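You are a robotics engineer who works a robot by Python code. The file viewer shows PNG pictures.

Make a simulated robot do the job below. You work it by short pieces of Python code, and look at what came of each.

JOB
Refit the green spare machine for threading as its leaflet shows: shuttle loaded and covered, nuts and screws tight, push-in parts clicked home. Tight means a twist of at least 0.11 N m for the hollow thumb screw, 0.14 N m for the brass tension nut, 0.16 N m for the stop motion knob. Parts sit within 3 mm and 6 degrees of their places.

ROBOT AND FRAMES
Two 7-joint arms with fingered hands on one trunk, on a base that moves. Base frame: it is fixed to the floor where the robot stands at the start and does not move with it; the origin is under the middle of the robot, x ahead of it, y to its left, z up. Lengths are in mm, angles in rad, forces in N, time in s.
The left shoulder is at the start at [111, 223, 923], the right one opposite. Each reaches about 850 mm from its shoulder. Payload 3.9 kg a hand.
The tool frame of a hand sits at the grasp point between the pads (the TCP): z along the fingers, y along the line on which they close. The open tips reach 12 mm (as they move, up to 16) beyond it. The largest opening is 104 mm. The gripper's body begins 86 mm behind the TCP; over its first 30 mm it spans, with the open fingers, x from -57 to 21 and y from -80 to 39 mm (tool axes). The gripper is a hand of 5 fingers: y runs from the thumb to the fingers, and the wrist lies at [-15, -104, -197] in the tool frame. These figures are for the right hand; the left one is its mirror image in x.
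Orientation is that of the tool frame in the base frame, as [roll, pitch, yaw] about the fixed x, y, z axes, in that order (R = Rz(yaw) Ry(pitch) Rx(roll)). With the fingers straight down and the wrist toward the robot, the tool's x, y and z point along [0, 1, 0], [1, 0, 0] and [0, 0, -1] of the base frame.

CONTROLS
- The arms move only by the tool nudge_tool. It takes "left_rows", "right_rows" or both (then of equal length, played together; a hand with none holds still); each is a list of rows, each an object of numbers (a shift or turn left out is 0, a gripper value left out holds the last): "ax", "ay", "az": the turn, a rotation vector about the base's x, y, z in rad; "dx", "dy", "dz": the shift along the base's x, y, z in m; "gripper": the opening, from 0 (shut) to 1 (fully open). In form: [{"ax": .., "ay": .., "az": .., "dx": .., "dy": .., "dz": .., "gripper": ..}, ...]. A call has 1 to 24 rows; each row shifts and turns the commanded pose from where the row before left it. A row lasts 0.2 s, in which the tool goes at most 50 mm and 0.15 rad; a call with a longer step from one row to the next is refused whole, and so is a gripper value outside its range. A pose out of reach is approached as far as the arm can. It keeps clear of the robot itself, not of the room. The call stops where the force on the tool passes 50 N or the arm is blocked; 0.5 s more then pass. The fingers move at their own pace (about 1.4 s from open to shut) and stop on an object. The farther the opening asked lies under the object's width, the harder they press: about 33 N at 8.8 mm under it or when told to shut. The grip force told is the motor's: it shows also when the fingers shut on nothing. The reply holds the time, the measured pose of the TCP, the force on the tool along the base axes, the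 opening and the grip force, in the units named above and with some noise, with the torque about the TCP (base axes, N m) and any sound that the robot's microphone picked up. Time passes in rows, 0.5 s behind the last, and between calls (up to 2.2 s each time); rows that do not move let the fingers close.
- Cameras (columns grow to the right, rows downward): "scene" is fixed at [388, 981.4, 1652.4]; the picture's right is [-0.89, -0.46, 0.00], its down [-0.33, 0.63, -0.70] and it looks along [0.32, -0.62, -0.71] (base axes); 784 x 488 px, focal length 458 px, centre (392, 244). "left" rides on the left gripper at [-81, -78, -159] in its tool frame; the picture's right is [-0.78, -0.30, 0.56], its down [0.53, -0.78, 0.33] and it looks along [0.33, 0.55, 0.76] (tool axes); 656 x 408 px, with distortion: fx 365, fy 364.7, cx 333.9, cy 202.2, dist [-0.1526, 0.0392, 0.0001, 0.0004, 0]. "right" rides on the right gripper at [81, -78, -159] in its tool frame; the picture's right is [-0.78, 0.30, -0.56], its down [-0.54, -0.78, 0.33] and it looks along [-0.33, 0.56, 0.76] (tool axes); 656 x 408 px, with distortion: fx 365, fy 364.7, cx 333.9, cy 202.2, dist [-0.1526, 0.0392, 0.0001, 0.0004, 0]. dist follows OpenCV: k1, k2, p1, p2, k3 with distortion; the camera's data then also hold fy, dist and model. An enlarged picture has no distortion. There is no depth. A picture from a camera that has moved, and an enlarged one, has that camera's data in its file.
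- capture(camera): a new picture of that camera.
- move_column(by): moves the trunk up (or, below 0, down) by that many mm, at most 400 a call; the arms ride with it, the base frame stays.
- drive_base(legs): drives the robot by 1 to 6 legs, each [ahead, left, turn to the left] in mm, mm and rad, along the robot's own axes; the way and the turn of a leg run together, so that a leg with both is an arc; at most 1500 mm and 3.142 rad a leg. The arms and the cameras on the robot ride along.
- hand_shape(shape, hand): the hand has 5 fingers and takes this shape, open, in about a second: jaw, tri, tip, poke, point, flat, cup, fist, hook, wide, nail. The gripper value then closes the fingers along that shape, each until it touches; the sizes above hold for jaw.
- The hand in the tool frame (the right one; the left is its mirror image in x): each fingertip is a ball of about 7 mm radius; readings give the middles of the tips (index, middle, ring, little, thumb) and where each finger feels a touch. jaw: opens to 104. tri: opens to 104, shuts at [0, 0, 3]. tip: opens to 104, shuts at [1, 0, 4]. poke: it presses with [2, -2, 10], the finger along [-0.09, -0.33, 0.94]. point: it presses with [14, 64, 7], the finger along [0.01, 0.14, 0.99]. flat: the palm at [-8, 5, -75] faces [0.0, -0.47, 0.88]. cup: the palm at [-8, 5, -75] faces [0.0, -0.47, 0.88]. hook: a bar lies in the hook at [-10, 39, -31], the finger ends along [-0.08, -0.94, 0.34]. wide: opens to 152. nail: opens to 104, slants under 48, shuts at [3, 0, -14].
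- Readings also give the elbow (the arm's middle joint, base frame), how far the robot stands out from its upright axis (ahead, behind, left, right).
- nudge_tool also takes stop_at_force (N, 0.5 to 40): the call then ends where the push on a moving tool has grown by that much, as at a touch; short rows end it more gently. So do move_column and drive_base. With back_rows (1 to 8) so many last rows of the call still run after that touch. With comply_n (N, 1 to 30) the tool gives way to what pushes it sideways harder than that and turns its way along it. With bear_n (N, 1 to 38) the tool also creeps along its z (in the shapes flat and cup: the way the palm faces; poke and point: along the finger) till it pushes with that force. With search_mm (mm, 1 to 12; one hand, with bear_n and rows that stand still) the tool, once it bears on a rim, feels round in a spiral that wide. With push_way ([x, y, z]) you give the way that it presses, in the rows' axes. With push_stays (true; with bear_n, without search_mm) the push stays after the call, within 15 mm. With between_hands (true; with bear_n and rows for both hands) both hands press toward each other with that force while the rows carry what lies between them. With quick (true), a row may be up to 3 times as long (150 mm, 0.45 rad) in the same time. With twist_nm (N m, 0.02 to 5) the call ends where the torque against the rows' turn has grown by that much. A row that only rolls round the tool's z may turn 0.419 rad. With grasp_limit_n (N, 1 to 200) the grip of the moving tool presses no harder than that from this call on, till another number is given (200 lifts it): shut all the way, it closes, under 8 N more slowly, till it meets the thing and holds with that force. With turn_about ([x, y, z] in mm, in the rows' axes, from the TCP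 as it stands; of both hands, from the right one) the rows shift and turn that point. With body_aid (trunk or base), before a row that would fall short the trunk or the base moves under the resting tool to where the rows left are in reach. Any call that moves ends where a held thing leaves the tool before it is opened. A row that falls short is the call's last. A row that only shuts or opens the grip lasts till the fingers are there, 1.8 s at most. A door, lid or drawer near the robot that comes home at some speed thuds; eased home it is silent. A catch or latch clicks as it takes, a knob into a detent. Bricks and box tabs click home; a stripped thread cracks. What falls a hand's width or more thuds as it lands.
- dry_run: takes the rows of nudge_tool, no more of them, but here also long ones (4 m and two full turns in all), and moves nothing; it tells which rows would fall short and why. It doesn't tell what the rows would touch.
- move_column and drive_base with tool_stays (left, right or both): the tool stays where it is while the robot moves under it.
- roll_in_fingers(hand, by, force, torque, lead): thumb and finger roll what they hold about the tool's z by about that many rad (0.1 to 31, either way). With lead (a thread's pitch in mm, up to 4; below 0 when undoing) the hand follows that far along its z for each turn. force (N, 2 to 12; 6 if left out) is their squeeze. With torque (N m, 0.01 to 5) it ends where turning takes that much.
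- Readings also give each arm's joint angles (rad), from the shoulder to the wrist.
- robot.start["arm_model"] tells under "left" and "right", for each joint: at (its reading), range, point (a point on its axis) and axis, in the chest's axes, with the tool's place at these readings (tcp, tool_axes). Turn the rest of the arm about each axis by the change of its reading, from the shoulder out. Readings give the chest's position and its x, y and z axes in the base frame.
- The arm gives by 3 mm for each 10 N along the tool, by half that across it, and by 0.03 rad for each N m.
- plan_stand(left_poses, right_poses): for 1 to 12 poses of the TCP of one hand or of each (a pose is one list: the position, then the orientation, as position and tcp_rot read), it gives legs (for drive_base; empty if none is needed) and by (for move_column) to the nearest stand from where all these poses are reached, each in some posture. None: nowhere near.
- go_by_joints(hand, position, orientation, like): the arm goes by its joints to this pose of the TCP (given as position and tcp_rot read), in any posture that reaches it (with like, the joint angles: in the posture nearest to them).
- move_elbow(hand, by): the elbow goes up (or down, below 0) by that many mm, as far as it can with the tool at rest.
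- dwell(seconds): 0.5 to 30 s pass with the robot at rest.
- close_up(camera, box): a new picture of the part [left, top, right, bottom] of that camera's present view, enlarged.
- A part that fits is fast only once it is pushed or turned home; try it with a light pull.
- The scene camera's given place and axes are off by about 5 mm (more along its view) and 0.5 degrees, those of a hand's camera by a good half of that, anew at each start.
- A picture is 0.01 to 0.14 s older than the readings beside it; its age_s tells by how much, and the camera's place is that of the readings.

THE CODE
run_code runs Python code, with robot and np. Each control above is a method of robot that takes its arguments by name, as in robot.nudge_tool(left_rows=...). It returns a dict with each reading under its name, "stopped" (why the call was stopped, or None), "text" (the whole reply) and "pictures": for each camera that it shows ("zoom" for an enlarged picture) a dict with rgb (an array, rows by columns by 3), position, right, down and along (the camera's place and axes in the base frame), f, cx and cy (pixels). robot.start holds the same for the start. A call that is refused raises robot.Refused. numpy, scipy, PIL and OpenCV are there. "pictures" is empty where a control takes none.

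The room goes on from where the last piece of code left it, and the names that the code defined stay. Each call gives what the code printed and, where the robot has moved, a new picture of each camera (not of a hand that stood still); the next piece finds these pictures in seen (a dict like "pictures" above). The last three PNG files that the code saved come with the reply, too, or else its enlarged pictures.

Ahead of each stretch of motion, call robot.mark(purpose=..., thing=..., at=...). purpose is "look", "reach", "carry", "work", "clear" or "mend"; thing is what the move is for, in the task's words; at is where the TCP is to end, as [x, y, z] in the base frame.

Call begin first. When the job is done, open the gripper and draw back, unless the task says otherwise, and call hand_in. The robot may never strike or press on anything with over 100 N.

Request:
begin()

```text
The code runs in /workdir/runs/start0.
clock: 0.0
left_position: [357.2, 395.1, 1184.7]
left_tcp_rot: [-3.14, 0.002, 1.571]
left_wrist_force: [-0.1, 0.5, -0.2]
left_ft_torque: [0.01, -0.01, 0.01]
left_grip_width: 103.8
left_gripper_force: 0.1
left_shape: jaw
left_fingertips: [[-6.6, 57.7, 2.4], [10.9, 58.6, 4.1], [27.6, 59.1, 0.4], [42.6, 57.0, -19.1], [0.0, -59.1, 2.5]]
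left_joint angles: [0.565, 2.264, 0.735, 1.351, 2.154, -1.841, 0.262]
left_elbow: [82.9, 465.0, 1139.6]
right_position: [435.2, -15.5, 1185.6]
right_tcp_rot: [-3.141, 0.0, 1.57]
right_wrist_force: [-0.6, 0.3, 0.2]
right_ft_torque: [0.0, 0.01, -0.05]
right_grip_width: 103.6
right_gripper_force: 0.1
right_shape: jaw
right_fingertips: [[6.0, 59.0, 3.0], [-10.4, 58.6, 4.0], [-28.7, 58.2, -0.2], [-42.6, 56.7, -19.0], [0.8, -59.4, 1.7]]
right_joint angles: [2.889, 0.185, -1.265, 1.185, -1.407, 2.011, -2.056]
right_elbow: [293.2, -265.5, 1190.5]
trunk travel left (down, up): [-70.0, 322.0]
robot x, y, heading: [-0.1, 2.1, -0.0]
stands out: [513.0, 454.0, 544.0, 339.0]
chest position: [75.9, 3.0, 936.7]
chest axes: [[0.9338, -0.0006, -0.3578], [0.0, 1.0, -0.0016], [0.3578, 0.0015, 0.9338]]
at 0 s; pictures: scene, right, left
```

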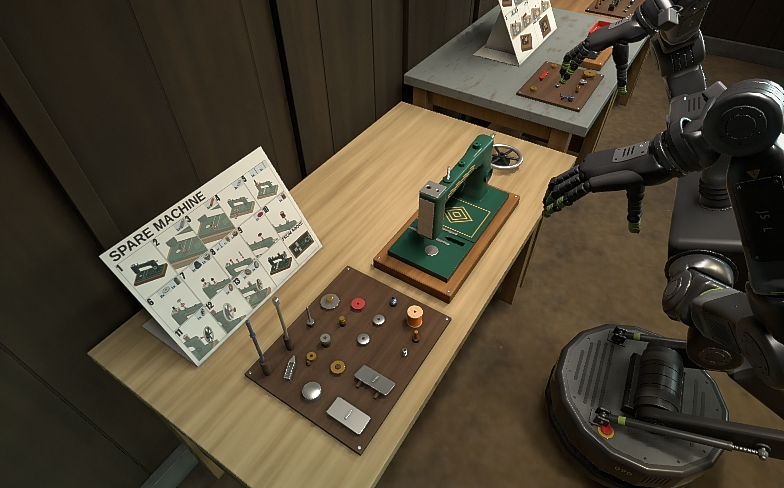

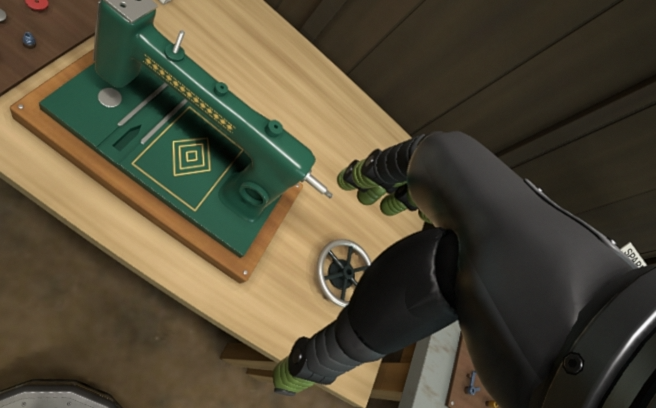

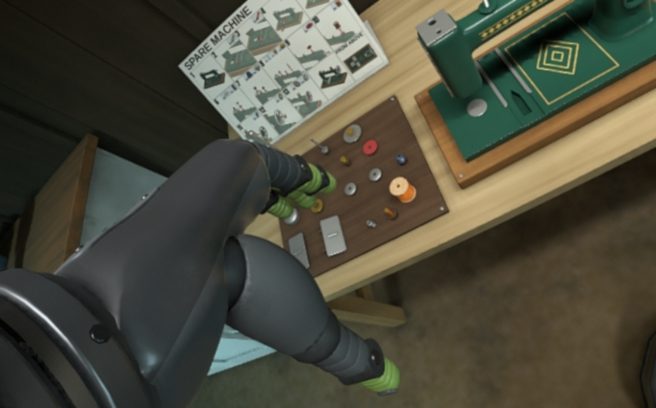

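```python
from PIL import Image
print(robot.start.keys())
print(robot.start['arm_model'])
def save(p,name,scale=1):
    im=Image.fromarray(p['rgb'] if isinstance(p,dict) else p)
    if scale!=1: im=im.resize((int(im.width*scale),int(im.height*scale)),Image.LANCZOS)
    im.save(name)
r=robot.close_up(camera='scene',box=[90,135,335,375])
print(r['text']); z=r['pictures']['zoom']; print({k:(v if k!='rgb' else v.shape) for k,v in z.items()})
save(z,'a.png')
```

```text
dict_keys(['stopped', 'text', 'clock', 'left_position', 'left_tcp_rot', 'left_wrist_force', 'left_ft_torque', 'left_grip_width', 'left_gripper_force', 'left_shape', 'left_fingertips', 'left_joint angles', 'left_elbow', 'right_position', 'right_tcp_rot', 'right_wrist_force', 'right_ft_torque', 'right_grip_width', 'right_gripper_force', 'right_shape', 'right_fingertips', 'right_joint angles', 'right_elbow', 'trunk travel left (down, up)', 'robot x, y, heading', 'stands out', 'chest position', 'chest axes', 'pictures', 'arm_model'])
{'left': {'at': [0.56479, 2.26352, 0.73478, 1.35019, 2.15321, -1.8422, 0.26215], 'range': [[-1.15192, 2.96706], [-0.40143, 2.56563], [-2.56563, 2.56563], [0.03491, 2.51327], [-2.86234, 2.86234], [-2.00713, 2.00713], [-3.00197, 3.00197]], 'point': [[38.2, 152.0, 0.4], [38.2, 221.6, 0.5], [4.4, 297.1, 53.6], [-67.3, 464.7, 194.1], [-49.8, 457.3, 291.1], [4.9, 405.8, 482.5], [51.6, 405.9, 453.4]], 'axis': [[0.0006, -1.0, -0.0015], [0.8438, -0.0003, 0.5366], [0.3432, -0.7685, -0.5401], [0.8718, 0.4746, -0.1213], [-0.2659, 0.2506, -0.9309], [-0.1359, -0.9657, -0.2212], [-0.8482, -0.0019, 0.5297]], 'slides': [False, False, False, False, False, False, False], 'tcp': [173.2, 391.2, 335.8], 'tool_axes': [[-0.0014, 1.0, 0.0014], [0.9335, 0.0008, 0.3586], [0.3586, 0.0018, -0.9335]]}, 'right': {'at':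 [2.888, 0.18413, -1.26484, 1.18595, -1.40604, 2.01079, -2.05547], 'range': [[-1.15192, 2.96706], [-0.40143, 2.56563], [-2.56563, 2.56563], [0.03491, 2.51327], [-2.86234, 2.86234], [-2.00713, 2.00713], [-3.00197, 3.00197]], 'point': [[38.4, -155.0, 0.0], [38.4, -224.5, -0.1], [62.5, -242.7, 93.4], [113.7, -266.2, 316.6], [106.7, -199.4, 389.0], [78.3, -35.0, 509.3], [124.9, -34.9, 480.1]], 'axis': [[0.0006, -1.0, -0.0015], [0.9684, 0.0009, -0.2492], [0.2451, -0.1844, 0.9518], [-0.937, -0.297, 0.1838], [-0.1386, 0.7991, 0.585], [-0.47, 0.4669, -0.7491], [0.8477, 0.0023, -0.5304]], 'slides': [False, False, False, False, False, False, False], 'tcp': [246.3, -19.5, 362.5], 'tool_axes': [[-0.0014, 1.0, 0.0021], [0.9338, 0.0006, 0.3578], [0.3578, 0.0024, -0.9338]]}}
2.03 times; it has an f, cx and cy of its own
{'position': array([ 388. ,  981.4, 1652.4]), 'right': array([-0.888 , -0.4598,  0.    ]), 'down': array([-0.3287,  0.6347, -0.6993]), 'along': array([ 0.3216, -0.621 , -0.7148]), 'f': 931.1, 'cx': 757.0, 'cy': 221.6, 'age_s': 0.088, 'rgb': (488, 784, 3)}
at 0 s; pictures: a.png
```

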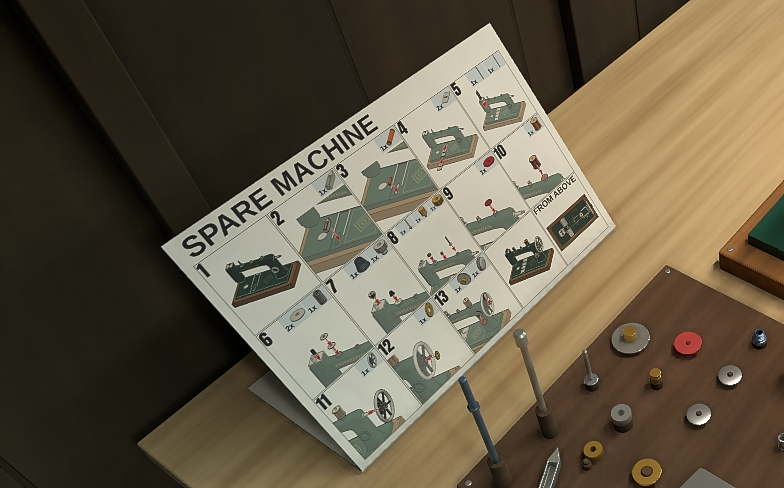

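```python
import cv2
def proj(c,P):
    P=np.asarray(P,float); d=P-c['position']
    x=d@c['right']; y=d@c['down']; zz=d@c['along']
    u=x/zz; v=y/zz
    if 'dist' in c and c['dist'] is not None:
        k1,k2,p1,p2,k3=c['dist']; r2=u*u+v*v; f=1+k1*r2+k2*r2*r2+k3*r2**3
        u,v=u*f+2*p1*u*v+p2*(r2+2*u*u), v*f+p1*(r2+2*v*v)+2*p2*u*v
    return np.stack([c['cx']+c['f']*u, c['cy']+c.get('fy',c['f'])*v],-1)
def ray(c,uv):
    u=(uv[0]-c['cx'])/c['f']; v=(uv[1]-c['cy'])/c.get('fy',c['f'])
    if 'dist' in c and c['dist'] is not None:
        K=np.array([[c['f'],0,c['cx']],[0,c.get('fy',c['f']),c['cy']],[0,0,1.]])
        q=cv2.undistortPointsIter(np.array([[uv]],float),K,np.array(c['dist'],float),None,None,(3,50,1e-9))[0,0]; u,v=q
    d=c['right']*u+c['down']*v+c['along']; return d/np.linalg.norm(d)
def onz(c,uv,zz):
    d=ray(c,uv); return c['position']+d*(zz-c['position'][2])/d[2]
def tri(*obs):
    A=np.zeros((3,3)); b=np.zeros(3)
    for c,uv in obs:
        d=ray(c,uv); M=np.eye(3)-np.outer(d,d); A+=M; b+=M@c['position']
    P=np.linalg.solve(A,b)
    res=[float(np.linalg.norm(np.cross(P-c['position'],ray(c,uv)))) for c,uv in obs]
    return P.round(1),np.round(res,1)
S0=robot.start['pictures']
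for k,c in S0.items(): print(k,{a:b for a,b in c.items() if a!='rgb'})
print(tri((S0['scene'],(99,257)),(S0['left'],(178,67))))
print(tri((S0['scene'],(323,247)),(S0['left'],(389,62))))
print(tri((S0['scene'],(348.5,269)),(S0['left'],(392,99))))
print(tri((S0['scene'],(446,319)),(S0['left'],(443,209))))
def mosaic(cam,x0,y0,x1,y1,s=6):
    c0=robot.capture(camera=cam)['pictures'][cam]
    H,W=c0['rgb'].shape[:2]; w=W/s; h=H/s
    tiles=[]
    for ty in np.arange(y0,y1,h*0.85):
        for tx in np.arange(x0,x1,w*0.85):
            tx_=min(tx,W-w); ty_=min(ty,H-h)
            tiles.append(robot.close_up(camera=cam,box=[tx_,ty_,tx_+w,ty_+h])['pictures']['zoom'])
    return c0,tiles
def render(tiles,P):
    out=np.zeros(P.shape[:2]+(3,),np.float32); ws=np.zeros(P.shape[:2],np.float32)
    for t in tiles:
        uv=proj(t,P).astype(np.float32); H,W=t['rgb'].shape[:2]
        wgt=np.clip(np.minimum(np.minimum(uv[...,0],W-1-uv[...,0]),np.minimum(uv[...,1],H-1-uv[...,1])),0,20)
        im=cv2.remap(t['rgb'],uv[...,0],uv[...,1],cv2.INTER_CUBIC)
        out+=im*wgt[...,None]; ws+=wgt
    return (out/np.maximum(ws,1e-6)[...,None]).clip(0,255).astype(np.uint8)
c0,tl=mosaic('scene',92,140,330,372)
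print(len(tl))
Hm=cv2.getPerspectiveTransform(np.float32([[0,0],[2100,0],[2100,1500],[0,1500]]),np.float32([[99,257],[261,146],[323,247],[197,366]]))
gx,gy=np.meshgrid(np.arange(2100),np.arange(1500))
q=np.stack([gx,gy,np.ones_like(gx)],-1)@Hm.T; q=q[...,:2]/q[...,2:]
P=c0['position']+1000*(c0['along']+((q[...,0:1]-c0['cx'])/c0['f'])*c0['right']+((q[...,1:2]-c0['cy'])/c0['f'])*c0['down'])
leaf=render(tl,P); save(leaf,'leaf.png')
```

```text
scene {'position': array([ 388. ,  981.4, 1652.4]), 'right': array([-0.888 , -0.4598,  0.    ]), 'down': array([-0.3287,  0.6347, -0.6993]), 'along': array([ 0.3216, -0.621 , -0.7148]), 'f': 457.9, 'cx': 392.0, 'cy': 244.0, 'age_s': 0.088}
right {'position': array([ 357.6,   65.2, 1344.8]), 'right': array([ 0.297 , -0.7756,  0.5569]), 'down': array([-0.7773, -0.5352, -0.3308]), 'along': array([ 0.5547, -0.3346, -0.7618]), 'f': 365.0, 'cx': 333.9, 'cy': 202.2, 'fy': 364.7, 'dist': array([-1.526e-01,  3.920e-02,  1.000e-04,  4.000e-04,  0.000e+00]), 'model': 'radial', 'age_s': 0.031}
left {'position': array([ 279.4,  314.5, 1343.9]), 'right': array([-0.2961, -0.7771, -0.5554]), 'down': array([-0.7767,  0.5344, -0.3337]), 'along': array([ 0.5561,  0.3326, -0.7617]), 'f': 365.0, 'cx': 333.9, 'cy': 202.2, 'fy': 364.7, 'dist': array([-1.526e-01,  3.920e-02,  1.000e-04,  4.000e-04,  0.000e+00]), 'model': 'radial', 'age_s': 0.018}
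(array([1137.7,  720. , 1019.5]), array([6.2, 6.2]))
(array([939.5, 313.8, 770.3]), array([4.1, 4.1]))
(array([835.5, 353. , 775.4]), array([4.4, 4.4]))
(array([557.4, 378.8, 774.9]), array([3.3, 3.3]))
12
at 0 s; pictures: none, as the robot has not moved
```

View /workdir/runs/start0/leaf.png

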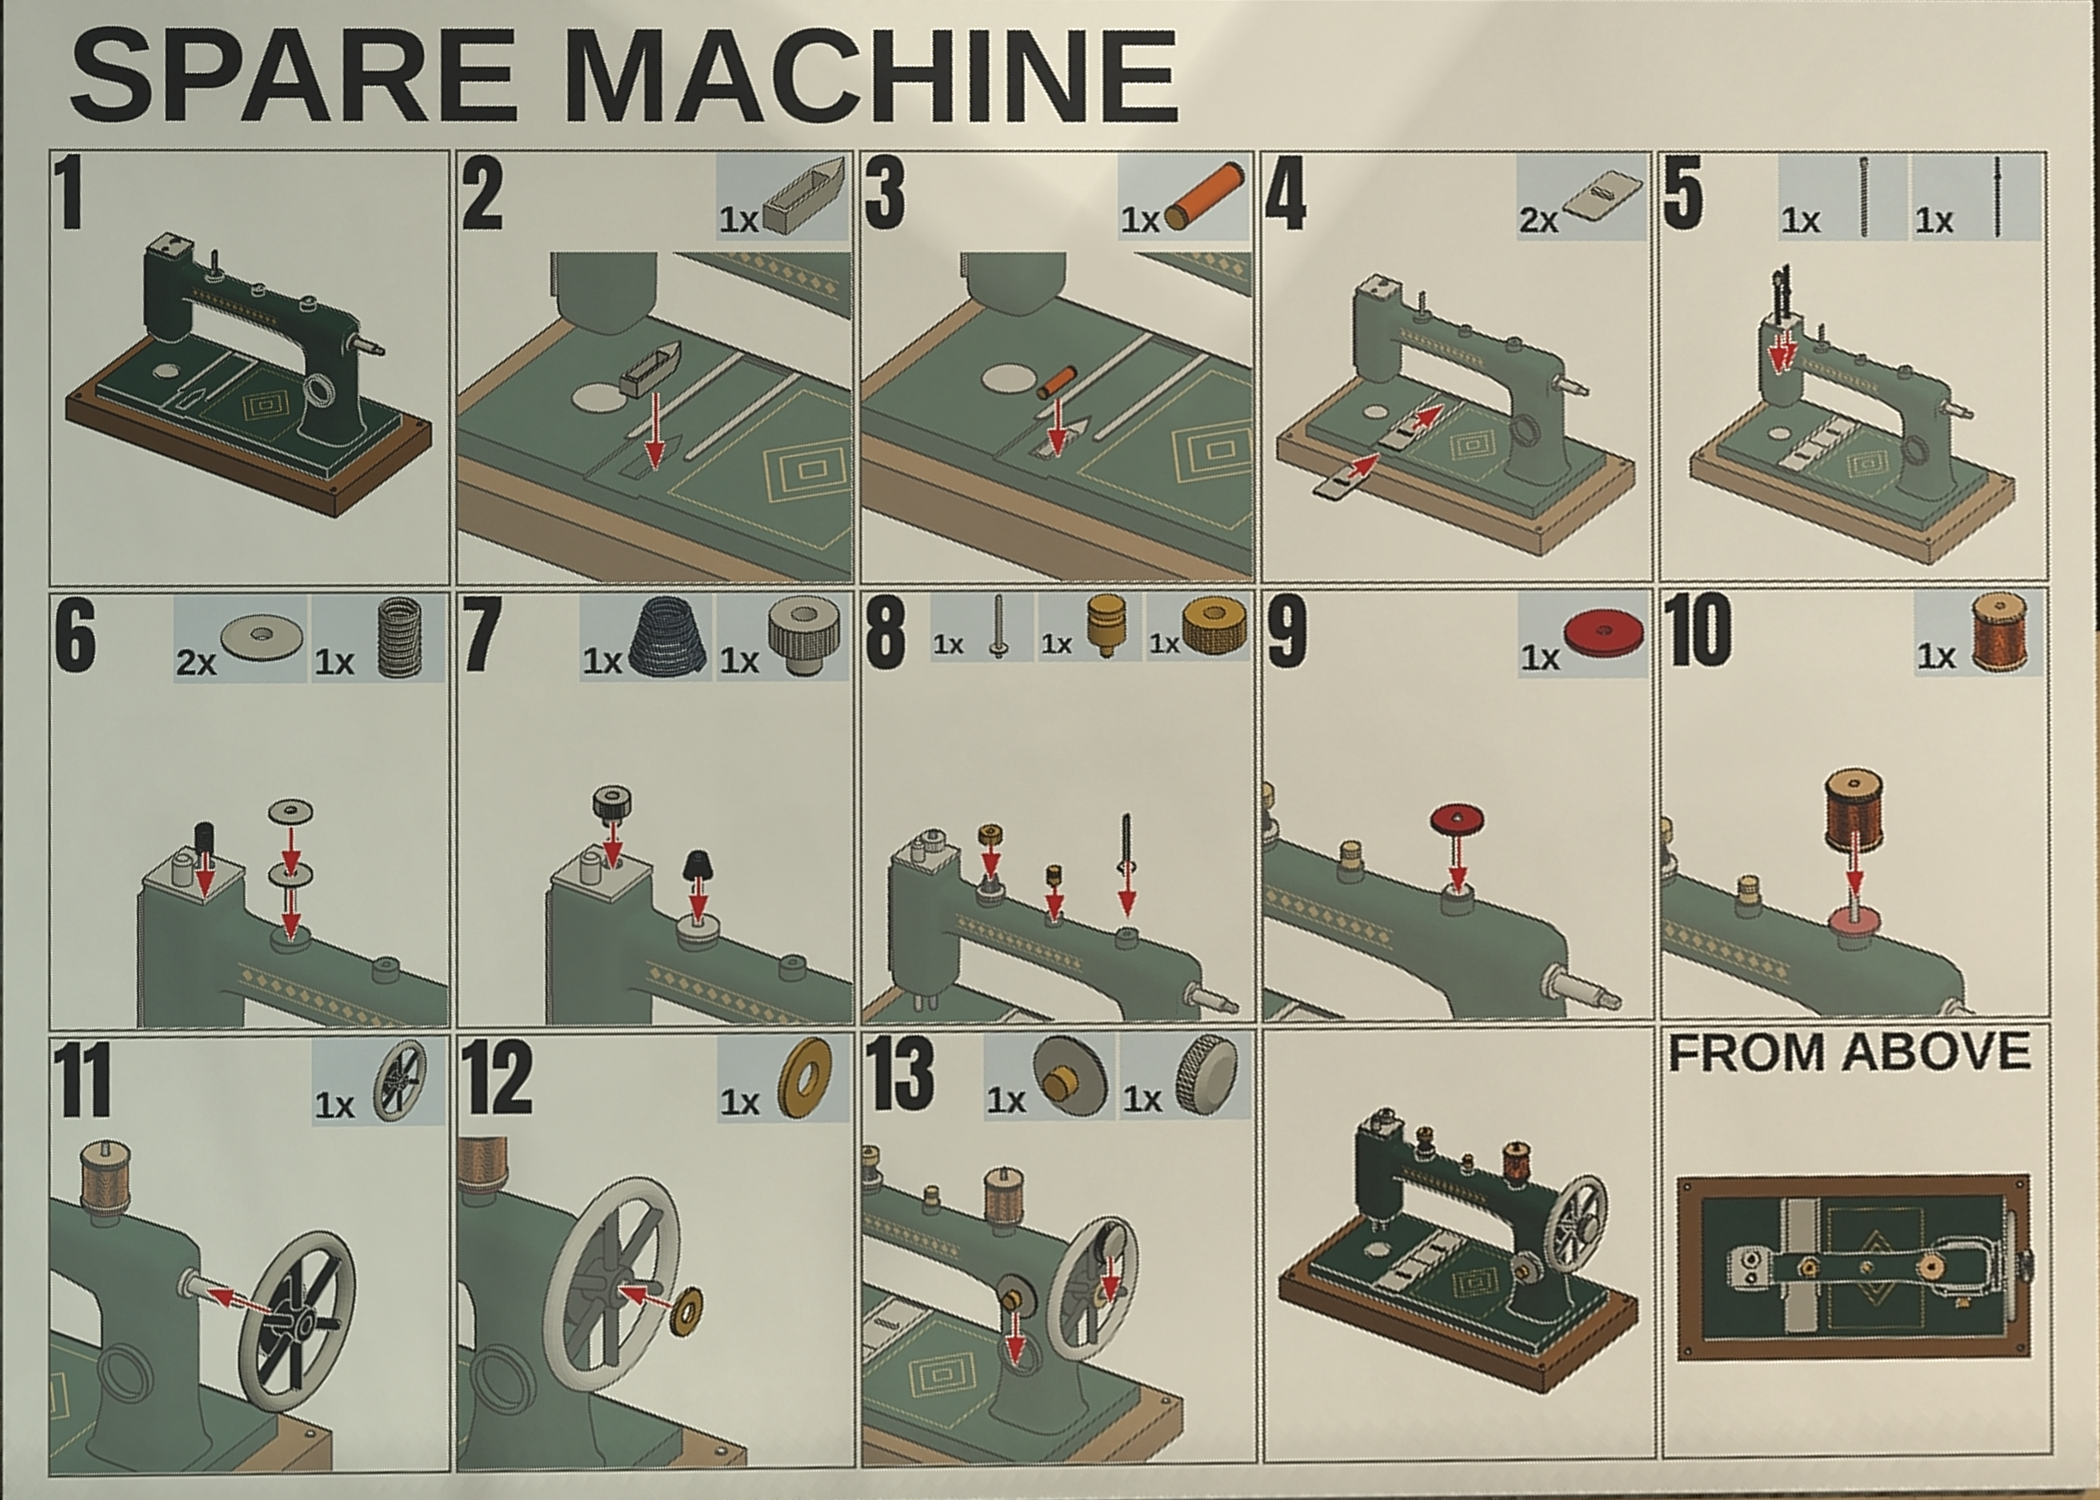

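```python
def virt(c,box,s):
    v={k:c[k] for k in ('position','right','down','along')}
    v['f']=c['f']*s; v['cx']=(c['cx']-box[0])*s; v['cy']=(c['cy']-box[1])*s
    return v
def big(cam,box,s=6):
    c0,tl=mosaic(cam,*box,s=s)
    if 'dist' in c0:
        pts=[ray(c0,p) for p in [(box[0],box[1]),(box[2],box[1]),(box[2],box[3]),(box[0],box[3])]]
        cc={k:c0[k] for k in ('position','right','down','along','f','cx','cy')}
        uv=np.array([proj(cc,c0['position']+p) for p in pts]); box=[*uv.min(0),*uv.max(0)]
    v=virt(c0,box,s); W=int((box[2]-box[0])*s); H=int((box[3]-box[1])*s)
    gx,gy=np.meshgrid(np.arange(W),np.arange(H))
    P=v['position']+1000*(v['along']+((gx[...,None]-v['cx'])/v['f'])*v['right']+((gy[...,None]-v['cy'])/v['f'])*v['down'])
    v['rgb']=render(tl,P); v['tiles']=tl; return v
sT=big('scene',[235,255,460,460]); save(sT,'sT.png')
sM=big('scene',[365,125,535,310]); save(sM,'sM.png')
lT=big('left',[270,85,460,285]); save(lT,'lT.png')
print({k:v for k,v in lT['tiles'][0].items() if k!='rgb'})
```

```text
{'position': array([ 279.4,  314.5, 1343.9]), 'right': array([-0.2961, -0.7771, -0.5554]), 'down': array([-0.7767,  0.5344, -0.3337]), 'along': array([ 0.5561,  0.3326, -0.7617]), 'f': 2134.2, 'cx': 383.6, 'cy': 700.4, 'age_s': 0.018}
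at 0 s; pictures: sT.png, sM.png, lT.png
```

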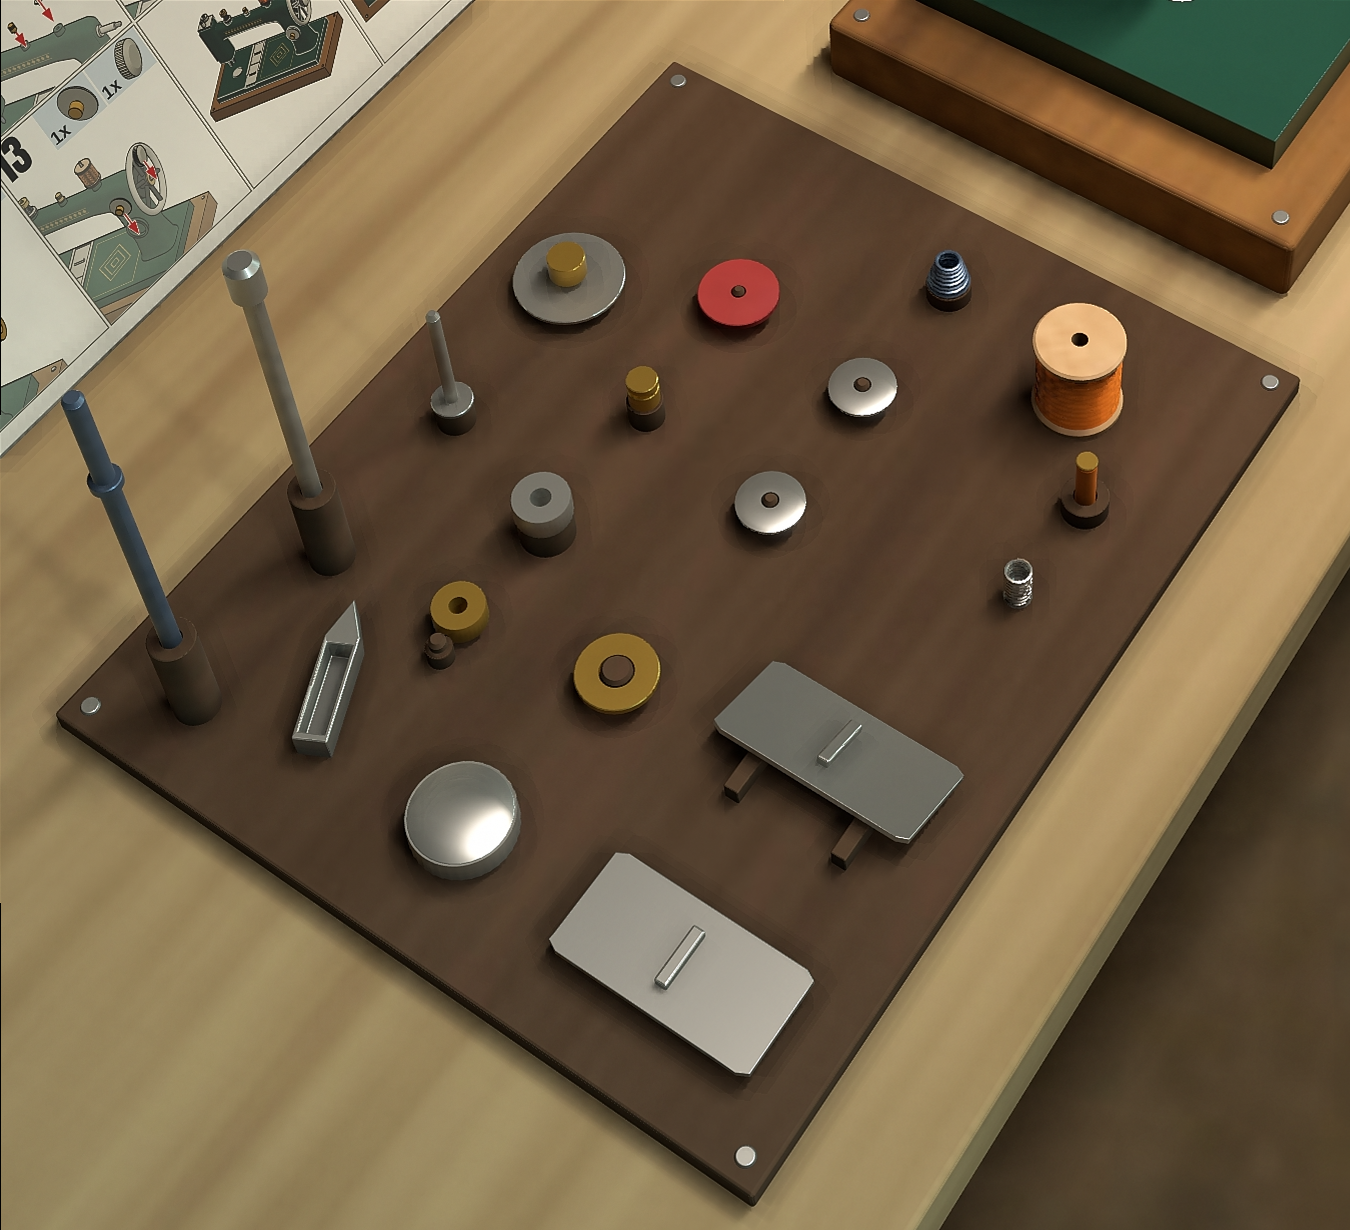

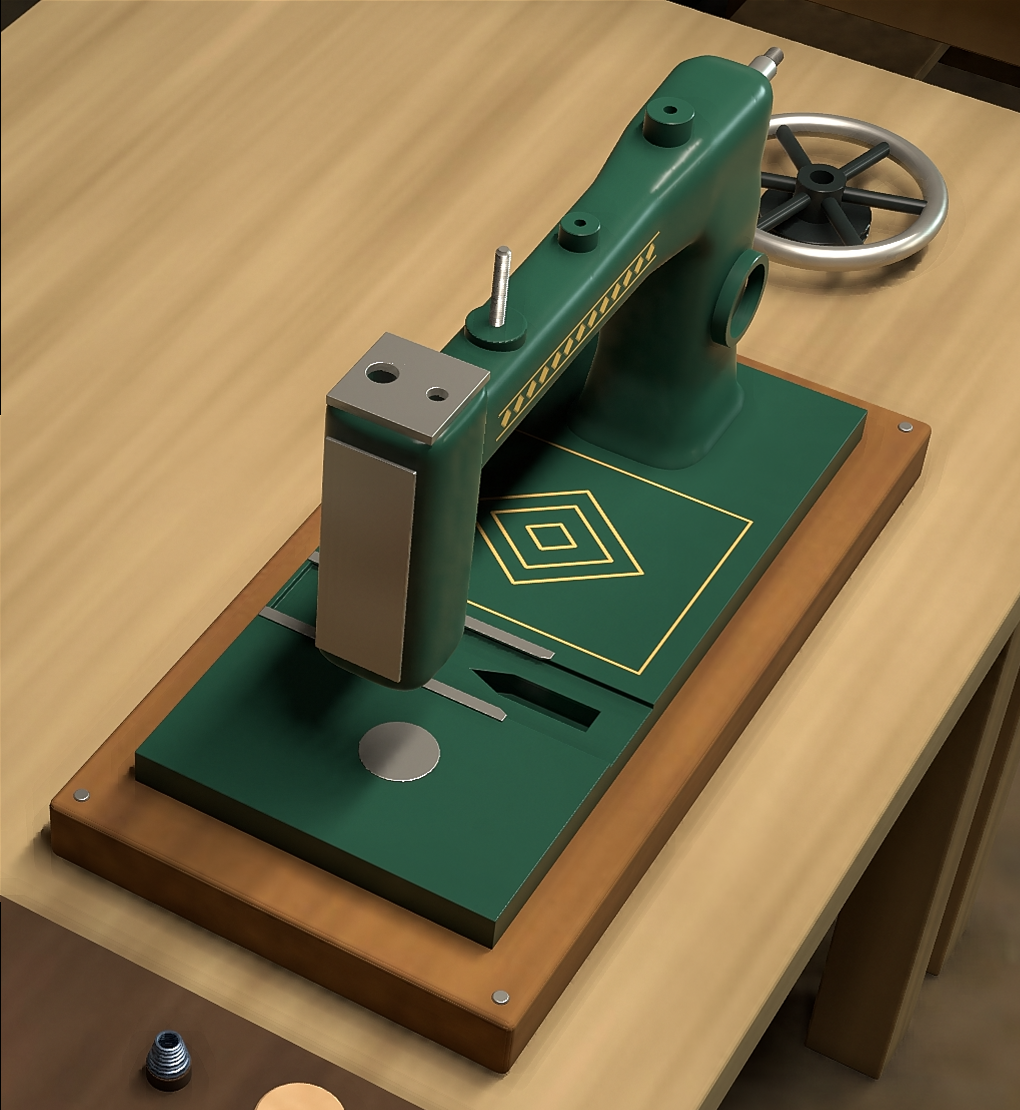

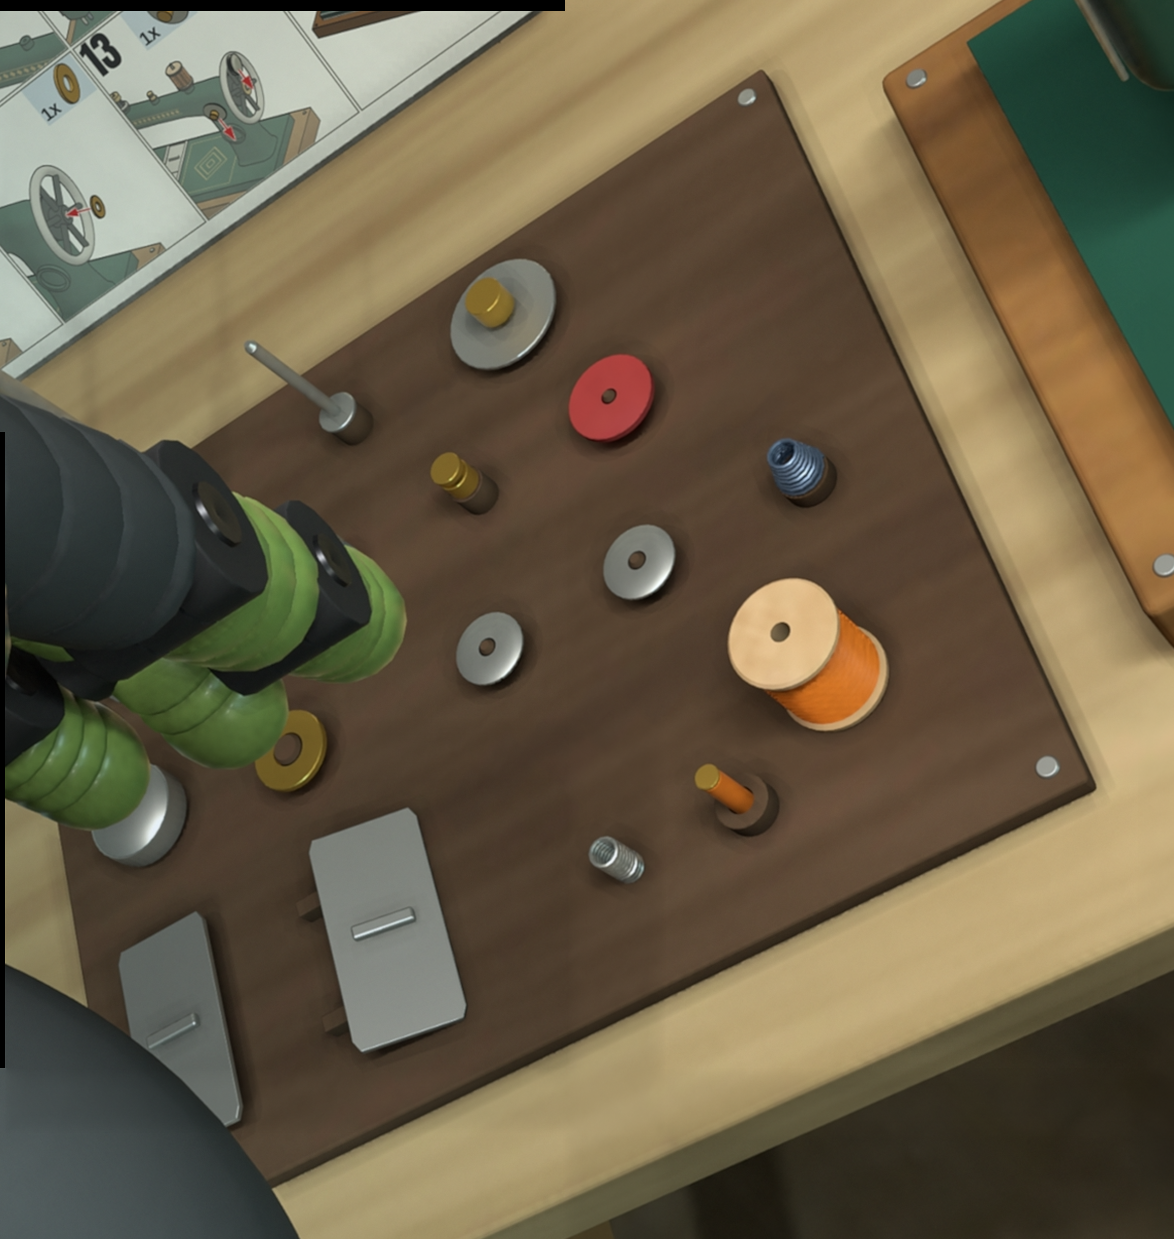

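```python
def big(cam,box,s=6):
    # box in the distorted picture; a virtual pinhole picture is built of enlarged tiles
    c0=robot.capture(camera=cam)['pictures'][cam]
    H,W=c0['rgb'].shape[:2]; w=W/s; h=H/s
    nx=max(1,int(np.ceil((box[2]-box[0]-w)/(w*0.8)))+1); ny=max(1,int(np.ceil((box[3]-box[1]-h)/(h*0.8)))+1)
    tl=[]
    for ty in np.linspace(box[1],max(box[1],box[3]-h),ny):
        for tx in np.linspace(box[0],max(box[0],box[2]-w),nx):
            tx_=float(np.clip(tx,0,W-w-1e-3)); ty_=float(np.clip(ty,0,H-h-1e-3))
            tl.append(robot.close_up(camera=cam,box=[tx_,ty_,tx_+w,ty_+h])['pictures']['zoom'])
    if 'dist' in c0:
        pts=[ray(c0,p) for p in [(box[0],box[1]),(box[2],box[1]),(box[2],box[3]),(box[0],box[3])]]
        cc={k:c0[k] for k in ('position','right','down','along','f','cx','cy')}
        uv=np.array([proj(cc,c0['position']+p) for p in pts]); box=[*uv.min(0),*uv.max(0)]
    v=virt(c0,box,s); W=int((box[2]-box[0])*s); H=int((box[3]-box[1])*s)
    gx,gy=np.meshgrid(np.arange(W),np.arange(H))
    P=v['position']+1000*(v['along']+((gx[...,None]-v['cx'])/v['f'])*v['right']+((gy[...,None]-v['cy'])/v['f'])*v['down'])
    v['rgb']=render(tl,P); v['cam']=cam; return v
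rM=big('right',[0,0,380,320],s=4); save(rM,'rM.png')
lM=big('left',[400,0,656,200],s=5); save(lM,'lM.png')
```

```text
at 0 s; pictures: rM.png, lM.png
```

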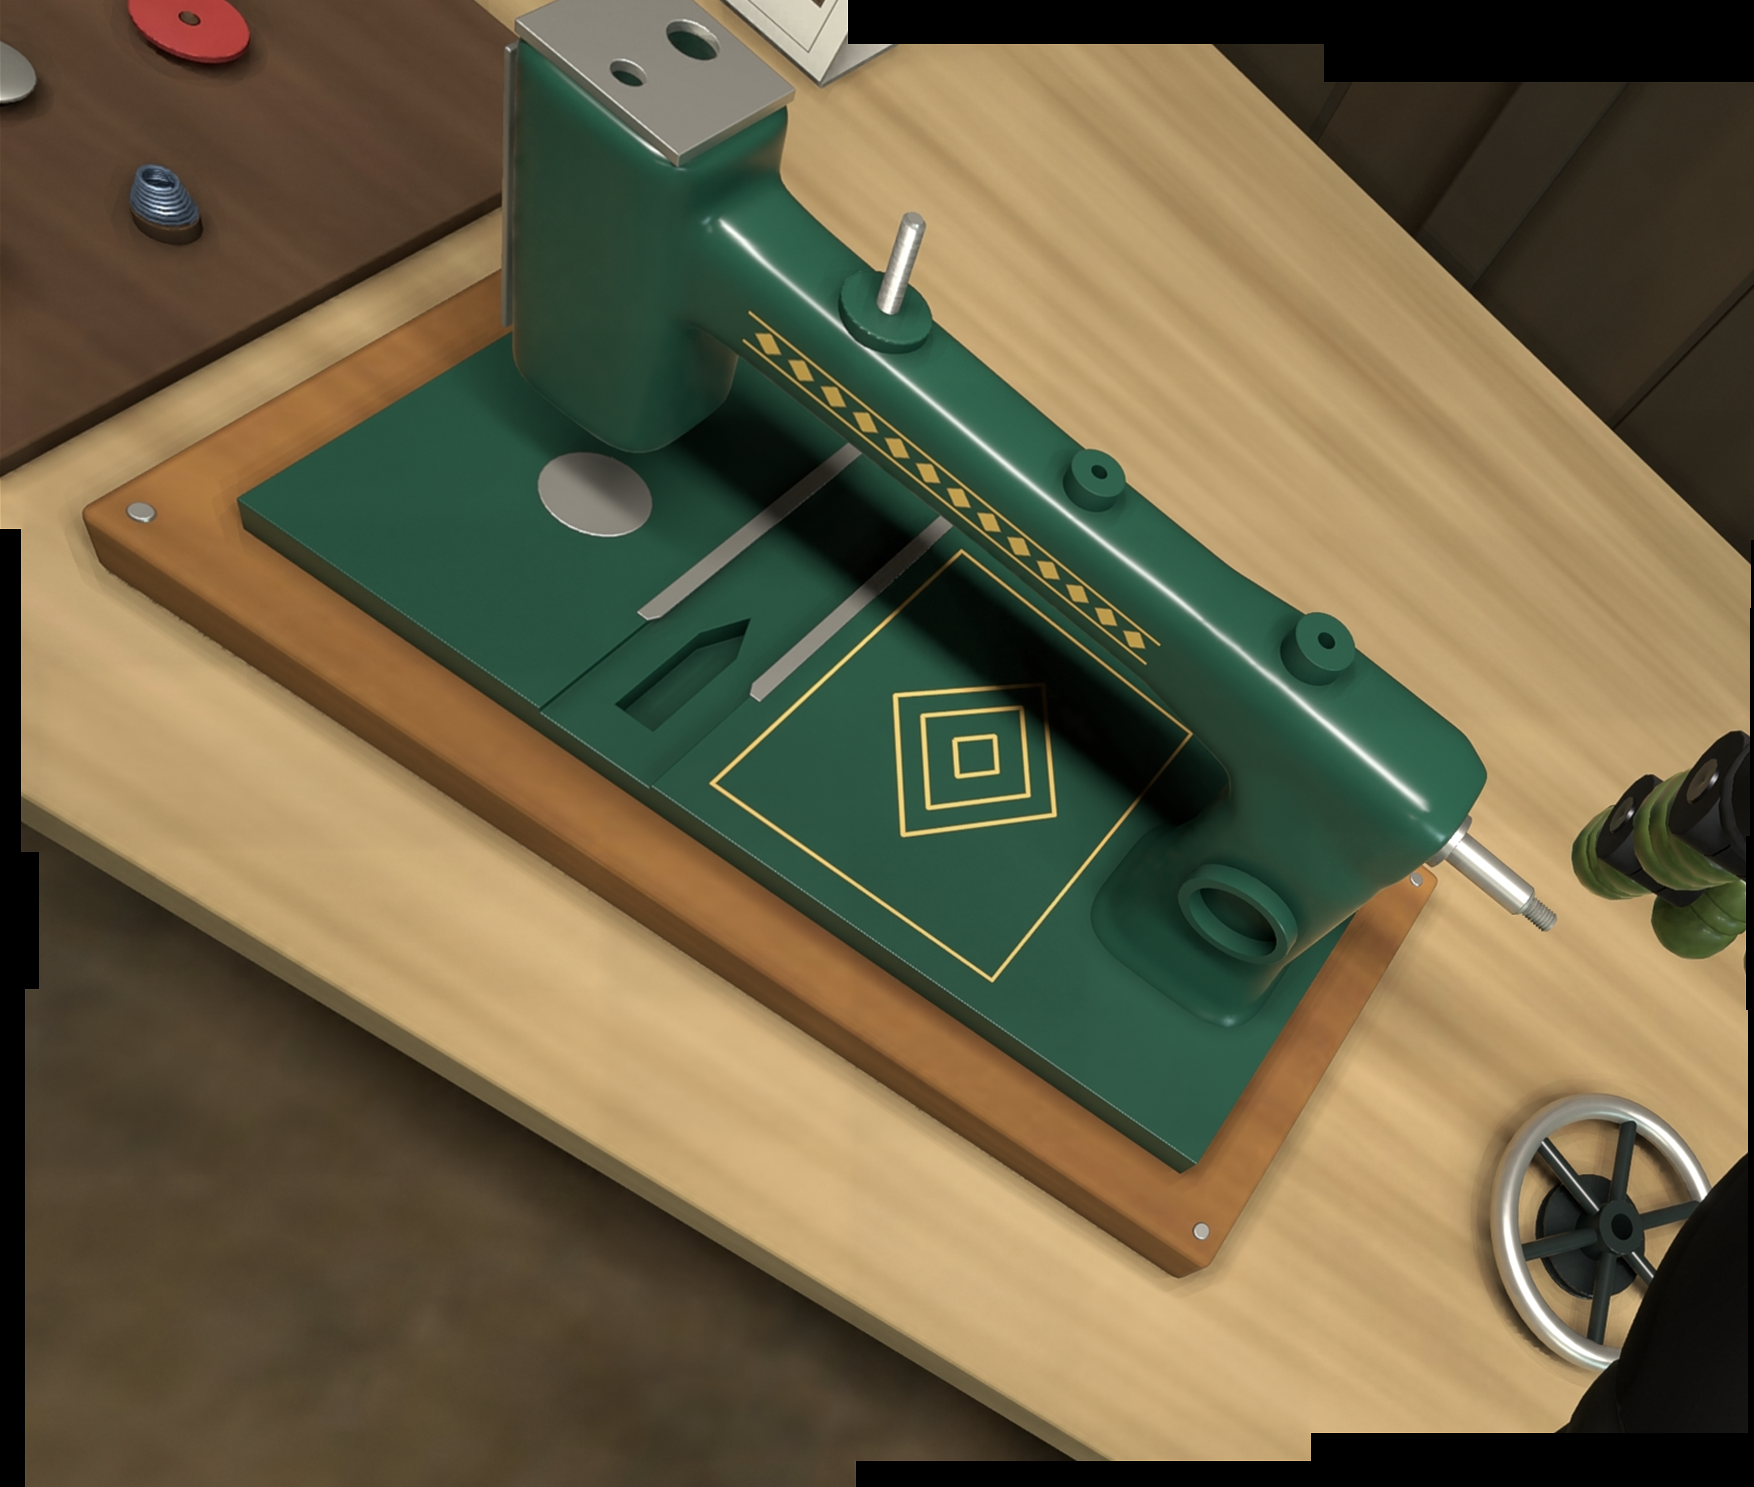

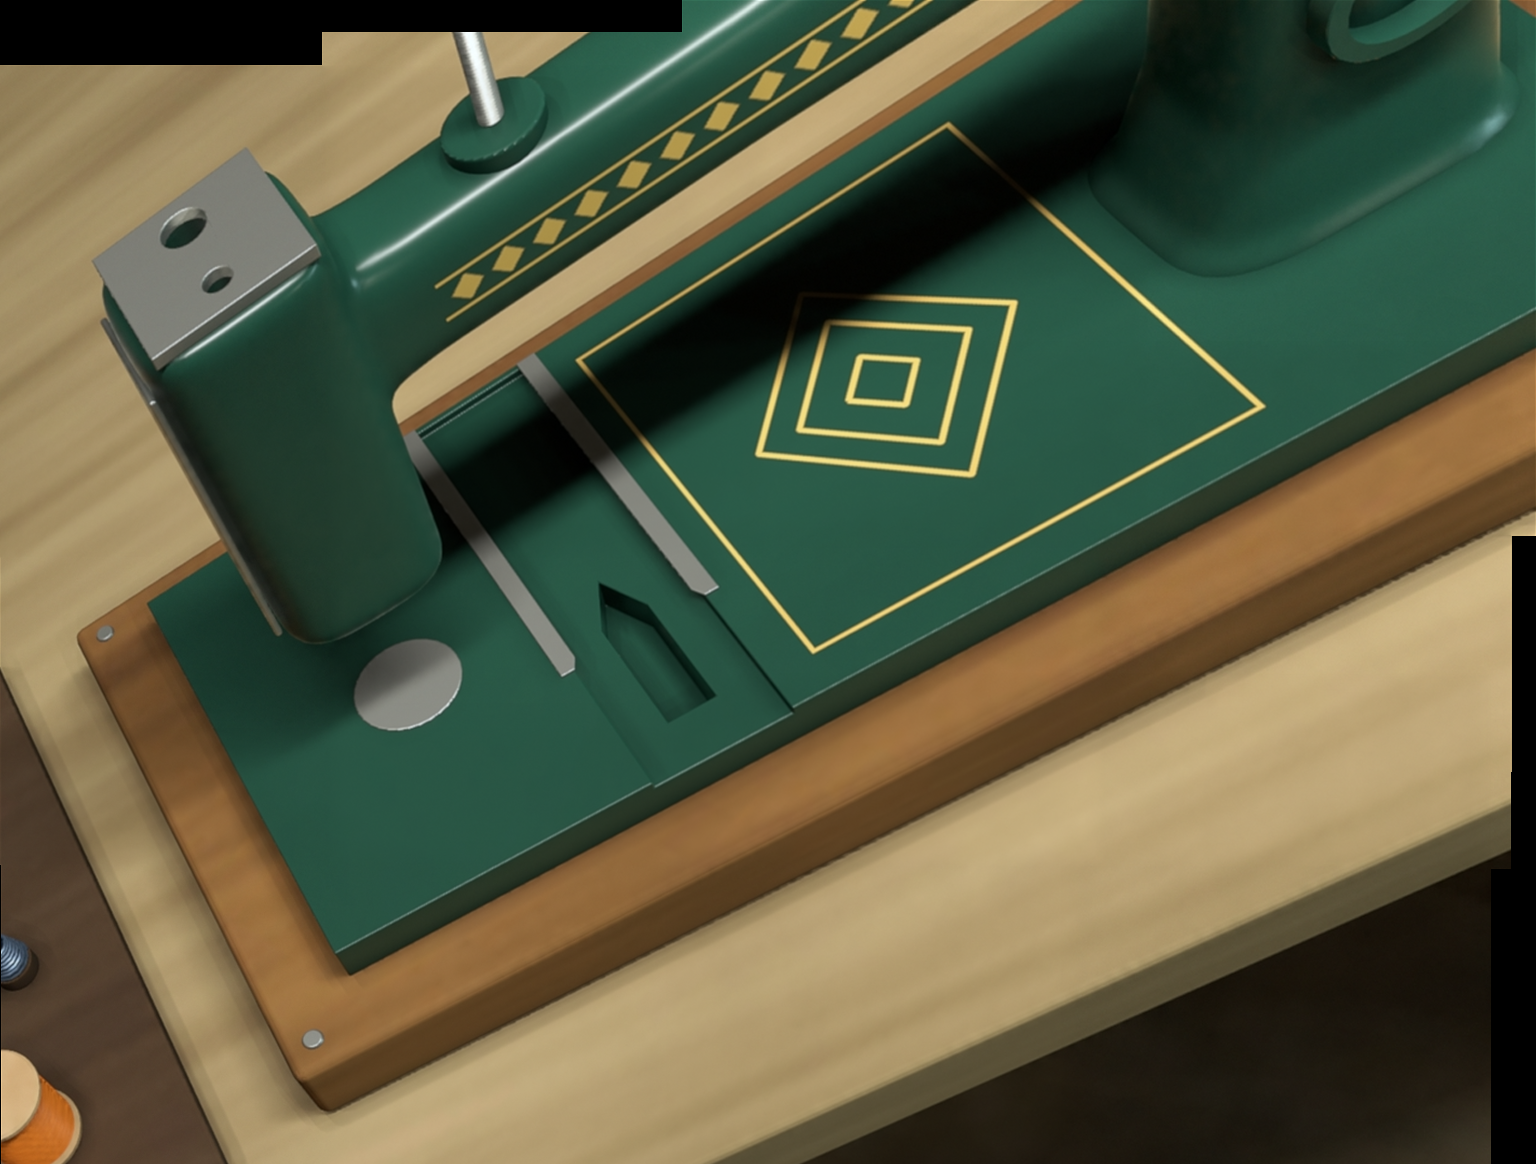

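```python
from scipy.spatial.transform import Rotation as Ro
from scipy.optimize import least_squares
sT['cam']='scene'; sM['cam']='scene'; lT['cam']='left'
for v in (sT,sM,lT,lM,rM): v['shot']=v['cam']+'0'
OBS=[]
def add(v,d,sig=1.0):
    for k,uv in d.items(): OBS.append((v,k,np.array(uv,float),sig))
add(sM,dict(sfl=(500.5,997),sbl=(81,795),sfr=(905,427),hbl=(327,399),hbr=(386,333),hfr=(489,373),hfl=(432,437),hbig=(381.5,372.5),hsm=(437.5,393.5),stud=(503.5,250),b1=(580,223),b2=(670,110),gfr=(752,522),gfl=(639,673),dr=(589,491),df=(642,573),dl=(514,583),npl=(399.5,751),ptip=(471,668),pfr=(601,712),pfl=(587,731),bfl=(496,921),bbl=(135,752),bfr=(867,410),hub=(821,177),bee=(167,1039)))
add(rM,dict(sfl=(141,511),sfr=(1201,1230),hfl=(516,22),hfr=(677,153),hbr=(795,90),hbig=(693,39),hsm=(628,72),stud=(914,218),b1=(1099,471),b2=(1326,640),gfr=(992,980),gfl=(712,783),gbl=(961,551),gbr=(1191,735),dl=(895,695),df=(903,835),dr=(1055,815),npl=(595,494),ptip=(750,619),pfl=(615,705),pfr=(653,732),bfl=(238,498),bfr=(1197,1163),hub=(1621,1226),bee=(156,176),felt=(189,18)))
add(lM,dict(sfl=(313,1039),sbl=(104,633),hbl=(93,262),hbr=(246,148),hfr=(319,246),hfl=(157,362),hbig=(183.5,227),hsm=(217,279),gfr=(1263,406),gfl=(814,651),gbl=(578,360),gbr=(948,124),dl=(757,455),df=(973,475),dr=(1016,302),npl=(408,684),ptip=(599,582),pfl=(668,722),pfr=(716,696),bfl=(336,951),bbl=(148,604)))
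add(sT,dict(tbr=(678,80),tfr=(1270,382),cover=(566,257),felt=(738.5,291),d1=(862.5,384),d2=(770,499.5),bee=(948,259),spool=(1080,339),bob=(1087,461),spr=(1018,569),pin=(432.5,316),guide=(642.5,379),wash=(617,669),sbl=(861,15),sfl=(1280.5,217)))
add(lT,dict(tbr=(746,96),tfr=(1047,767),cover=(484,297),felt=(609,395.5),d1=(637,560),d2=(487,646.5),bee=(783,453),spool=(780,631),bob=(707,777),spr=(603,852),pin=(250,346),guide=(445,469),wash=(287,748),sbl=(916,77),sfl=(1164,565)))
CAL={k:np.zeros(6) for k in ('scene','left','right')}
def corr(c,cam=None,cal=None):
    cam=cam or c['cam']; p=(CAL[cam] if cal is None else cal)
    R=np.stack([c['right'],c['down'],c['along']],1); U,_,Vt=np.linalg.svd(R); R=U@Vt
    R2=R@Ro.from_rotvec(p[3:]).as_matrix()
    o=dict(c); o['position']=c['position']+R@p[:3]; o['right'],o['down'],o['along']=R2.T
    return o
names=sorted({o[1] for o in OBS})
P0={n:tri(*[(o[0],o[2]) for o in OBS if o[1]==n])[0] for n in names}
LEVEL=[['gfr','gfl','gbl','gbr','dl','df','dr','bfl','bbl','bfr'],['sfl','sbl','sfr'],['tbr','tfr'],['hbl','hbr','hfr','hfl','hbig','hsm'],['ptip','pfl','pfr'],['d1','d2']]
def res(x):
    cal={k:x[6*i:6*i+6] for i,k in enumerate(CAL)}
    P={n:x[18+3*i:21+3*i] for i,n in enumerate(names)}
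    cv={id(v):corr(v,cal=cal[v['cam']]) for v in (sT,sM,lT,lM,rM)}
    r=[(proj(cv[id(v)],P[n])-uv)/s for v,n,uv,s in OBS]
    r.append(cal['scene']/np.array([4,4,7,.007,.007,.007]))
    for k in('left','right'): r.append(cal[k]/np.array([2.5,2.5,3.5,.005,.005,.005]))
    for L in LEVEL:
        zs=np.array([P[n][2] for n in L]); r.append((zs-zs.mean())/0.2)
    return np.concatenate(r)
x0=np.concatenate([np.zeros(18)]+[P0[n] for n in names])
sol=least_squares(res,x0,x_scale='jac')
for i,k in enumerate(CAL): CAL[k]=sol.x[6*i:6*i+6]; print(k,CAL[k].round(4))
PT={n:sol.x[18+3*i:21+3*i] for i,n in enumerate(names)}
print('rms',np.sqrt(np.mean(sol.fun[:2*len(OBS)]**2)))
for n in names: print(n,PT[n].round(1))
for i in range(3):
    r=robot.capture(camera='left'); print(r['pictures']['left']['position'],r['pictures']['left']['along'],r.get('left_position'),r.get('left_tcp_rot'))
print(r['text'])
```

```text
scene [-1.0520e-01  3.7600e+00  4.2694e+00 -8.3000e-03 -8.7000e-03  4.1000e-03]
left [-2.1730e+00 -2.4012e+00 -3.5004e+00 -1.6000e-03 -4.8000e-03  1.7000e-03]
right [-1.1275e+00  1.8399e+00  1.8412e+00 -1.3000e-03  5.5000e-03 -1.0000e-04]
rms 0.517779446408716
b1 [665.5  98.6 984.3]
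b2 [657.8  18.2 992.2]
bbl [769.5 290.8 804.5]
bee [695.2 404.7 784.5]
bfl [599.9 306.7 804.6]
bfr [564.6 -63.8 804.6]
bob [604.8 469.1 794.3]
cover [830.  470.8 782.3]
d1 [700.8 464.7 773.5]
d2 [706.7 525.  773.5]
df [619.2  91.4 804.6]
dl [668.1 123.6 804.6]
dr [660.9  50.5 804.6]
felt [765.2 448.5 773.5]
gbl [741.9 137.8 804.6]
gbr [730.9  22.7 804.6]
gfl [598.3 151.5 804.6]
gfr [587.1  36.5 804.6]
guide [770.6 508.7 787.2]
hbig [690.4 239.  999.4]
hbl [702.6 260.4 999.2]
hbr [698.9 216.1 999.2]
hfl [658.5 263.7 999. ]
hfr [654.7 220.5 999.2]
hsm [667.2 241.3 999.4]
hub [ 650.3 -268.2  781.5]
npl [670.9 240.7 805.4]
pfl [606.6 191.1 801.3]
pfr [605.3 176.9 801.2]
pin [835.  543.2 829. ]
ptip [664.4 178.3 801.3]
sbl [786.6 308.7 786.7]
sfl [587.4 327.9 786.7]
sfr [548.3 -81.7 786.7]
spool [627.8 427.5 803.3]
spr [610.4 513.3 780.8]
stud [ 672.   169.  1015.2]
tbr [849.  358.2 762.9]
tfr [565.3 385.8 762.9]
wash [719.8 609.6 774.1]
[ 279.4  314.5 1343.9] [ 0.5561  0.3326 -0.7617] None None
[ 279.4  314.5 1343.9] [ 0.5561  0.3326 -0.7617] None None
[ 279.4  314.5 1343.9] [ 0.5561  0.3326 -0.7617] None None
taken
at 0 s; pictures: none, as the robot has not moved
```

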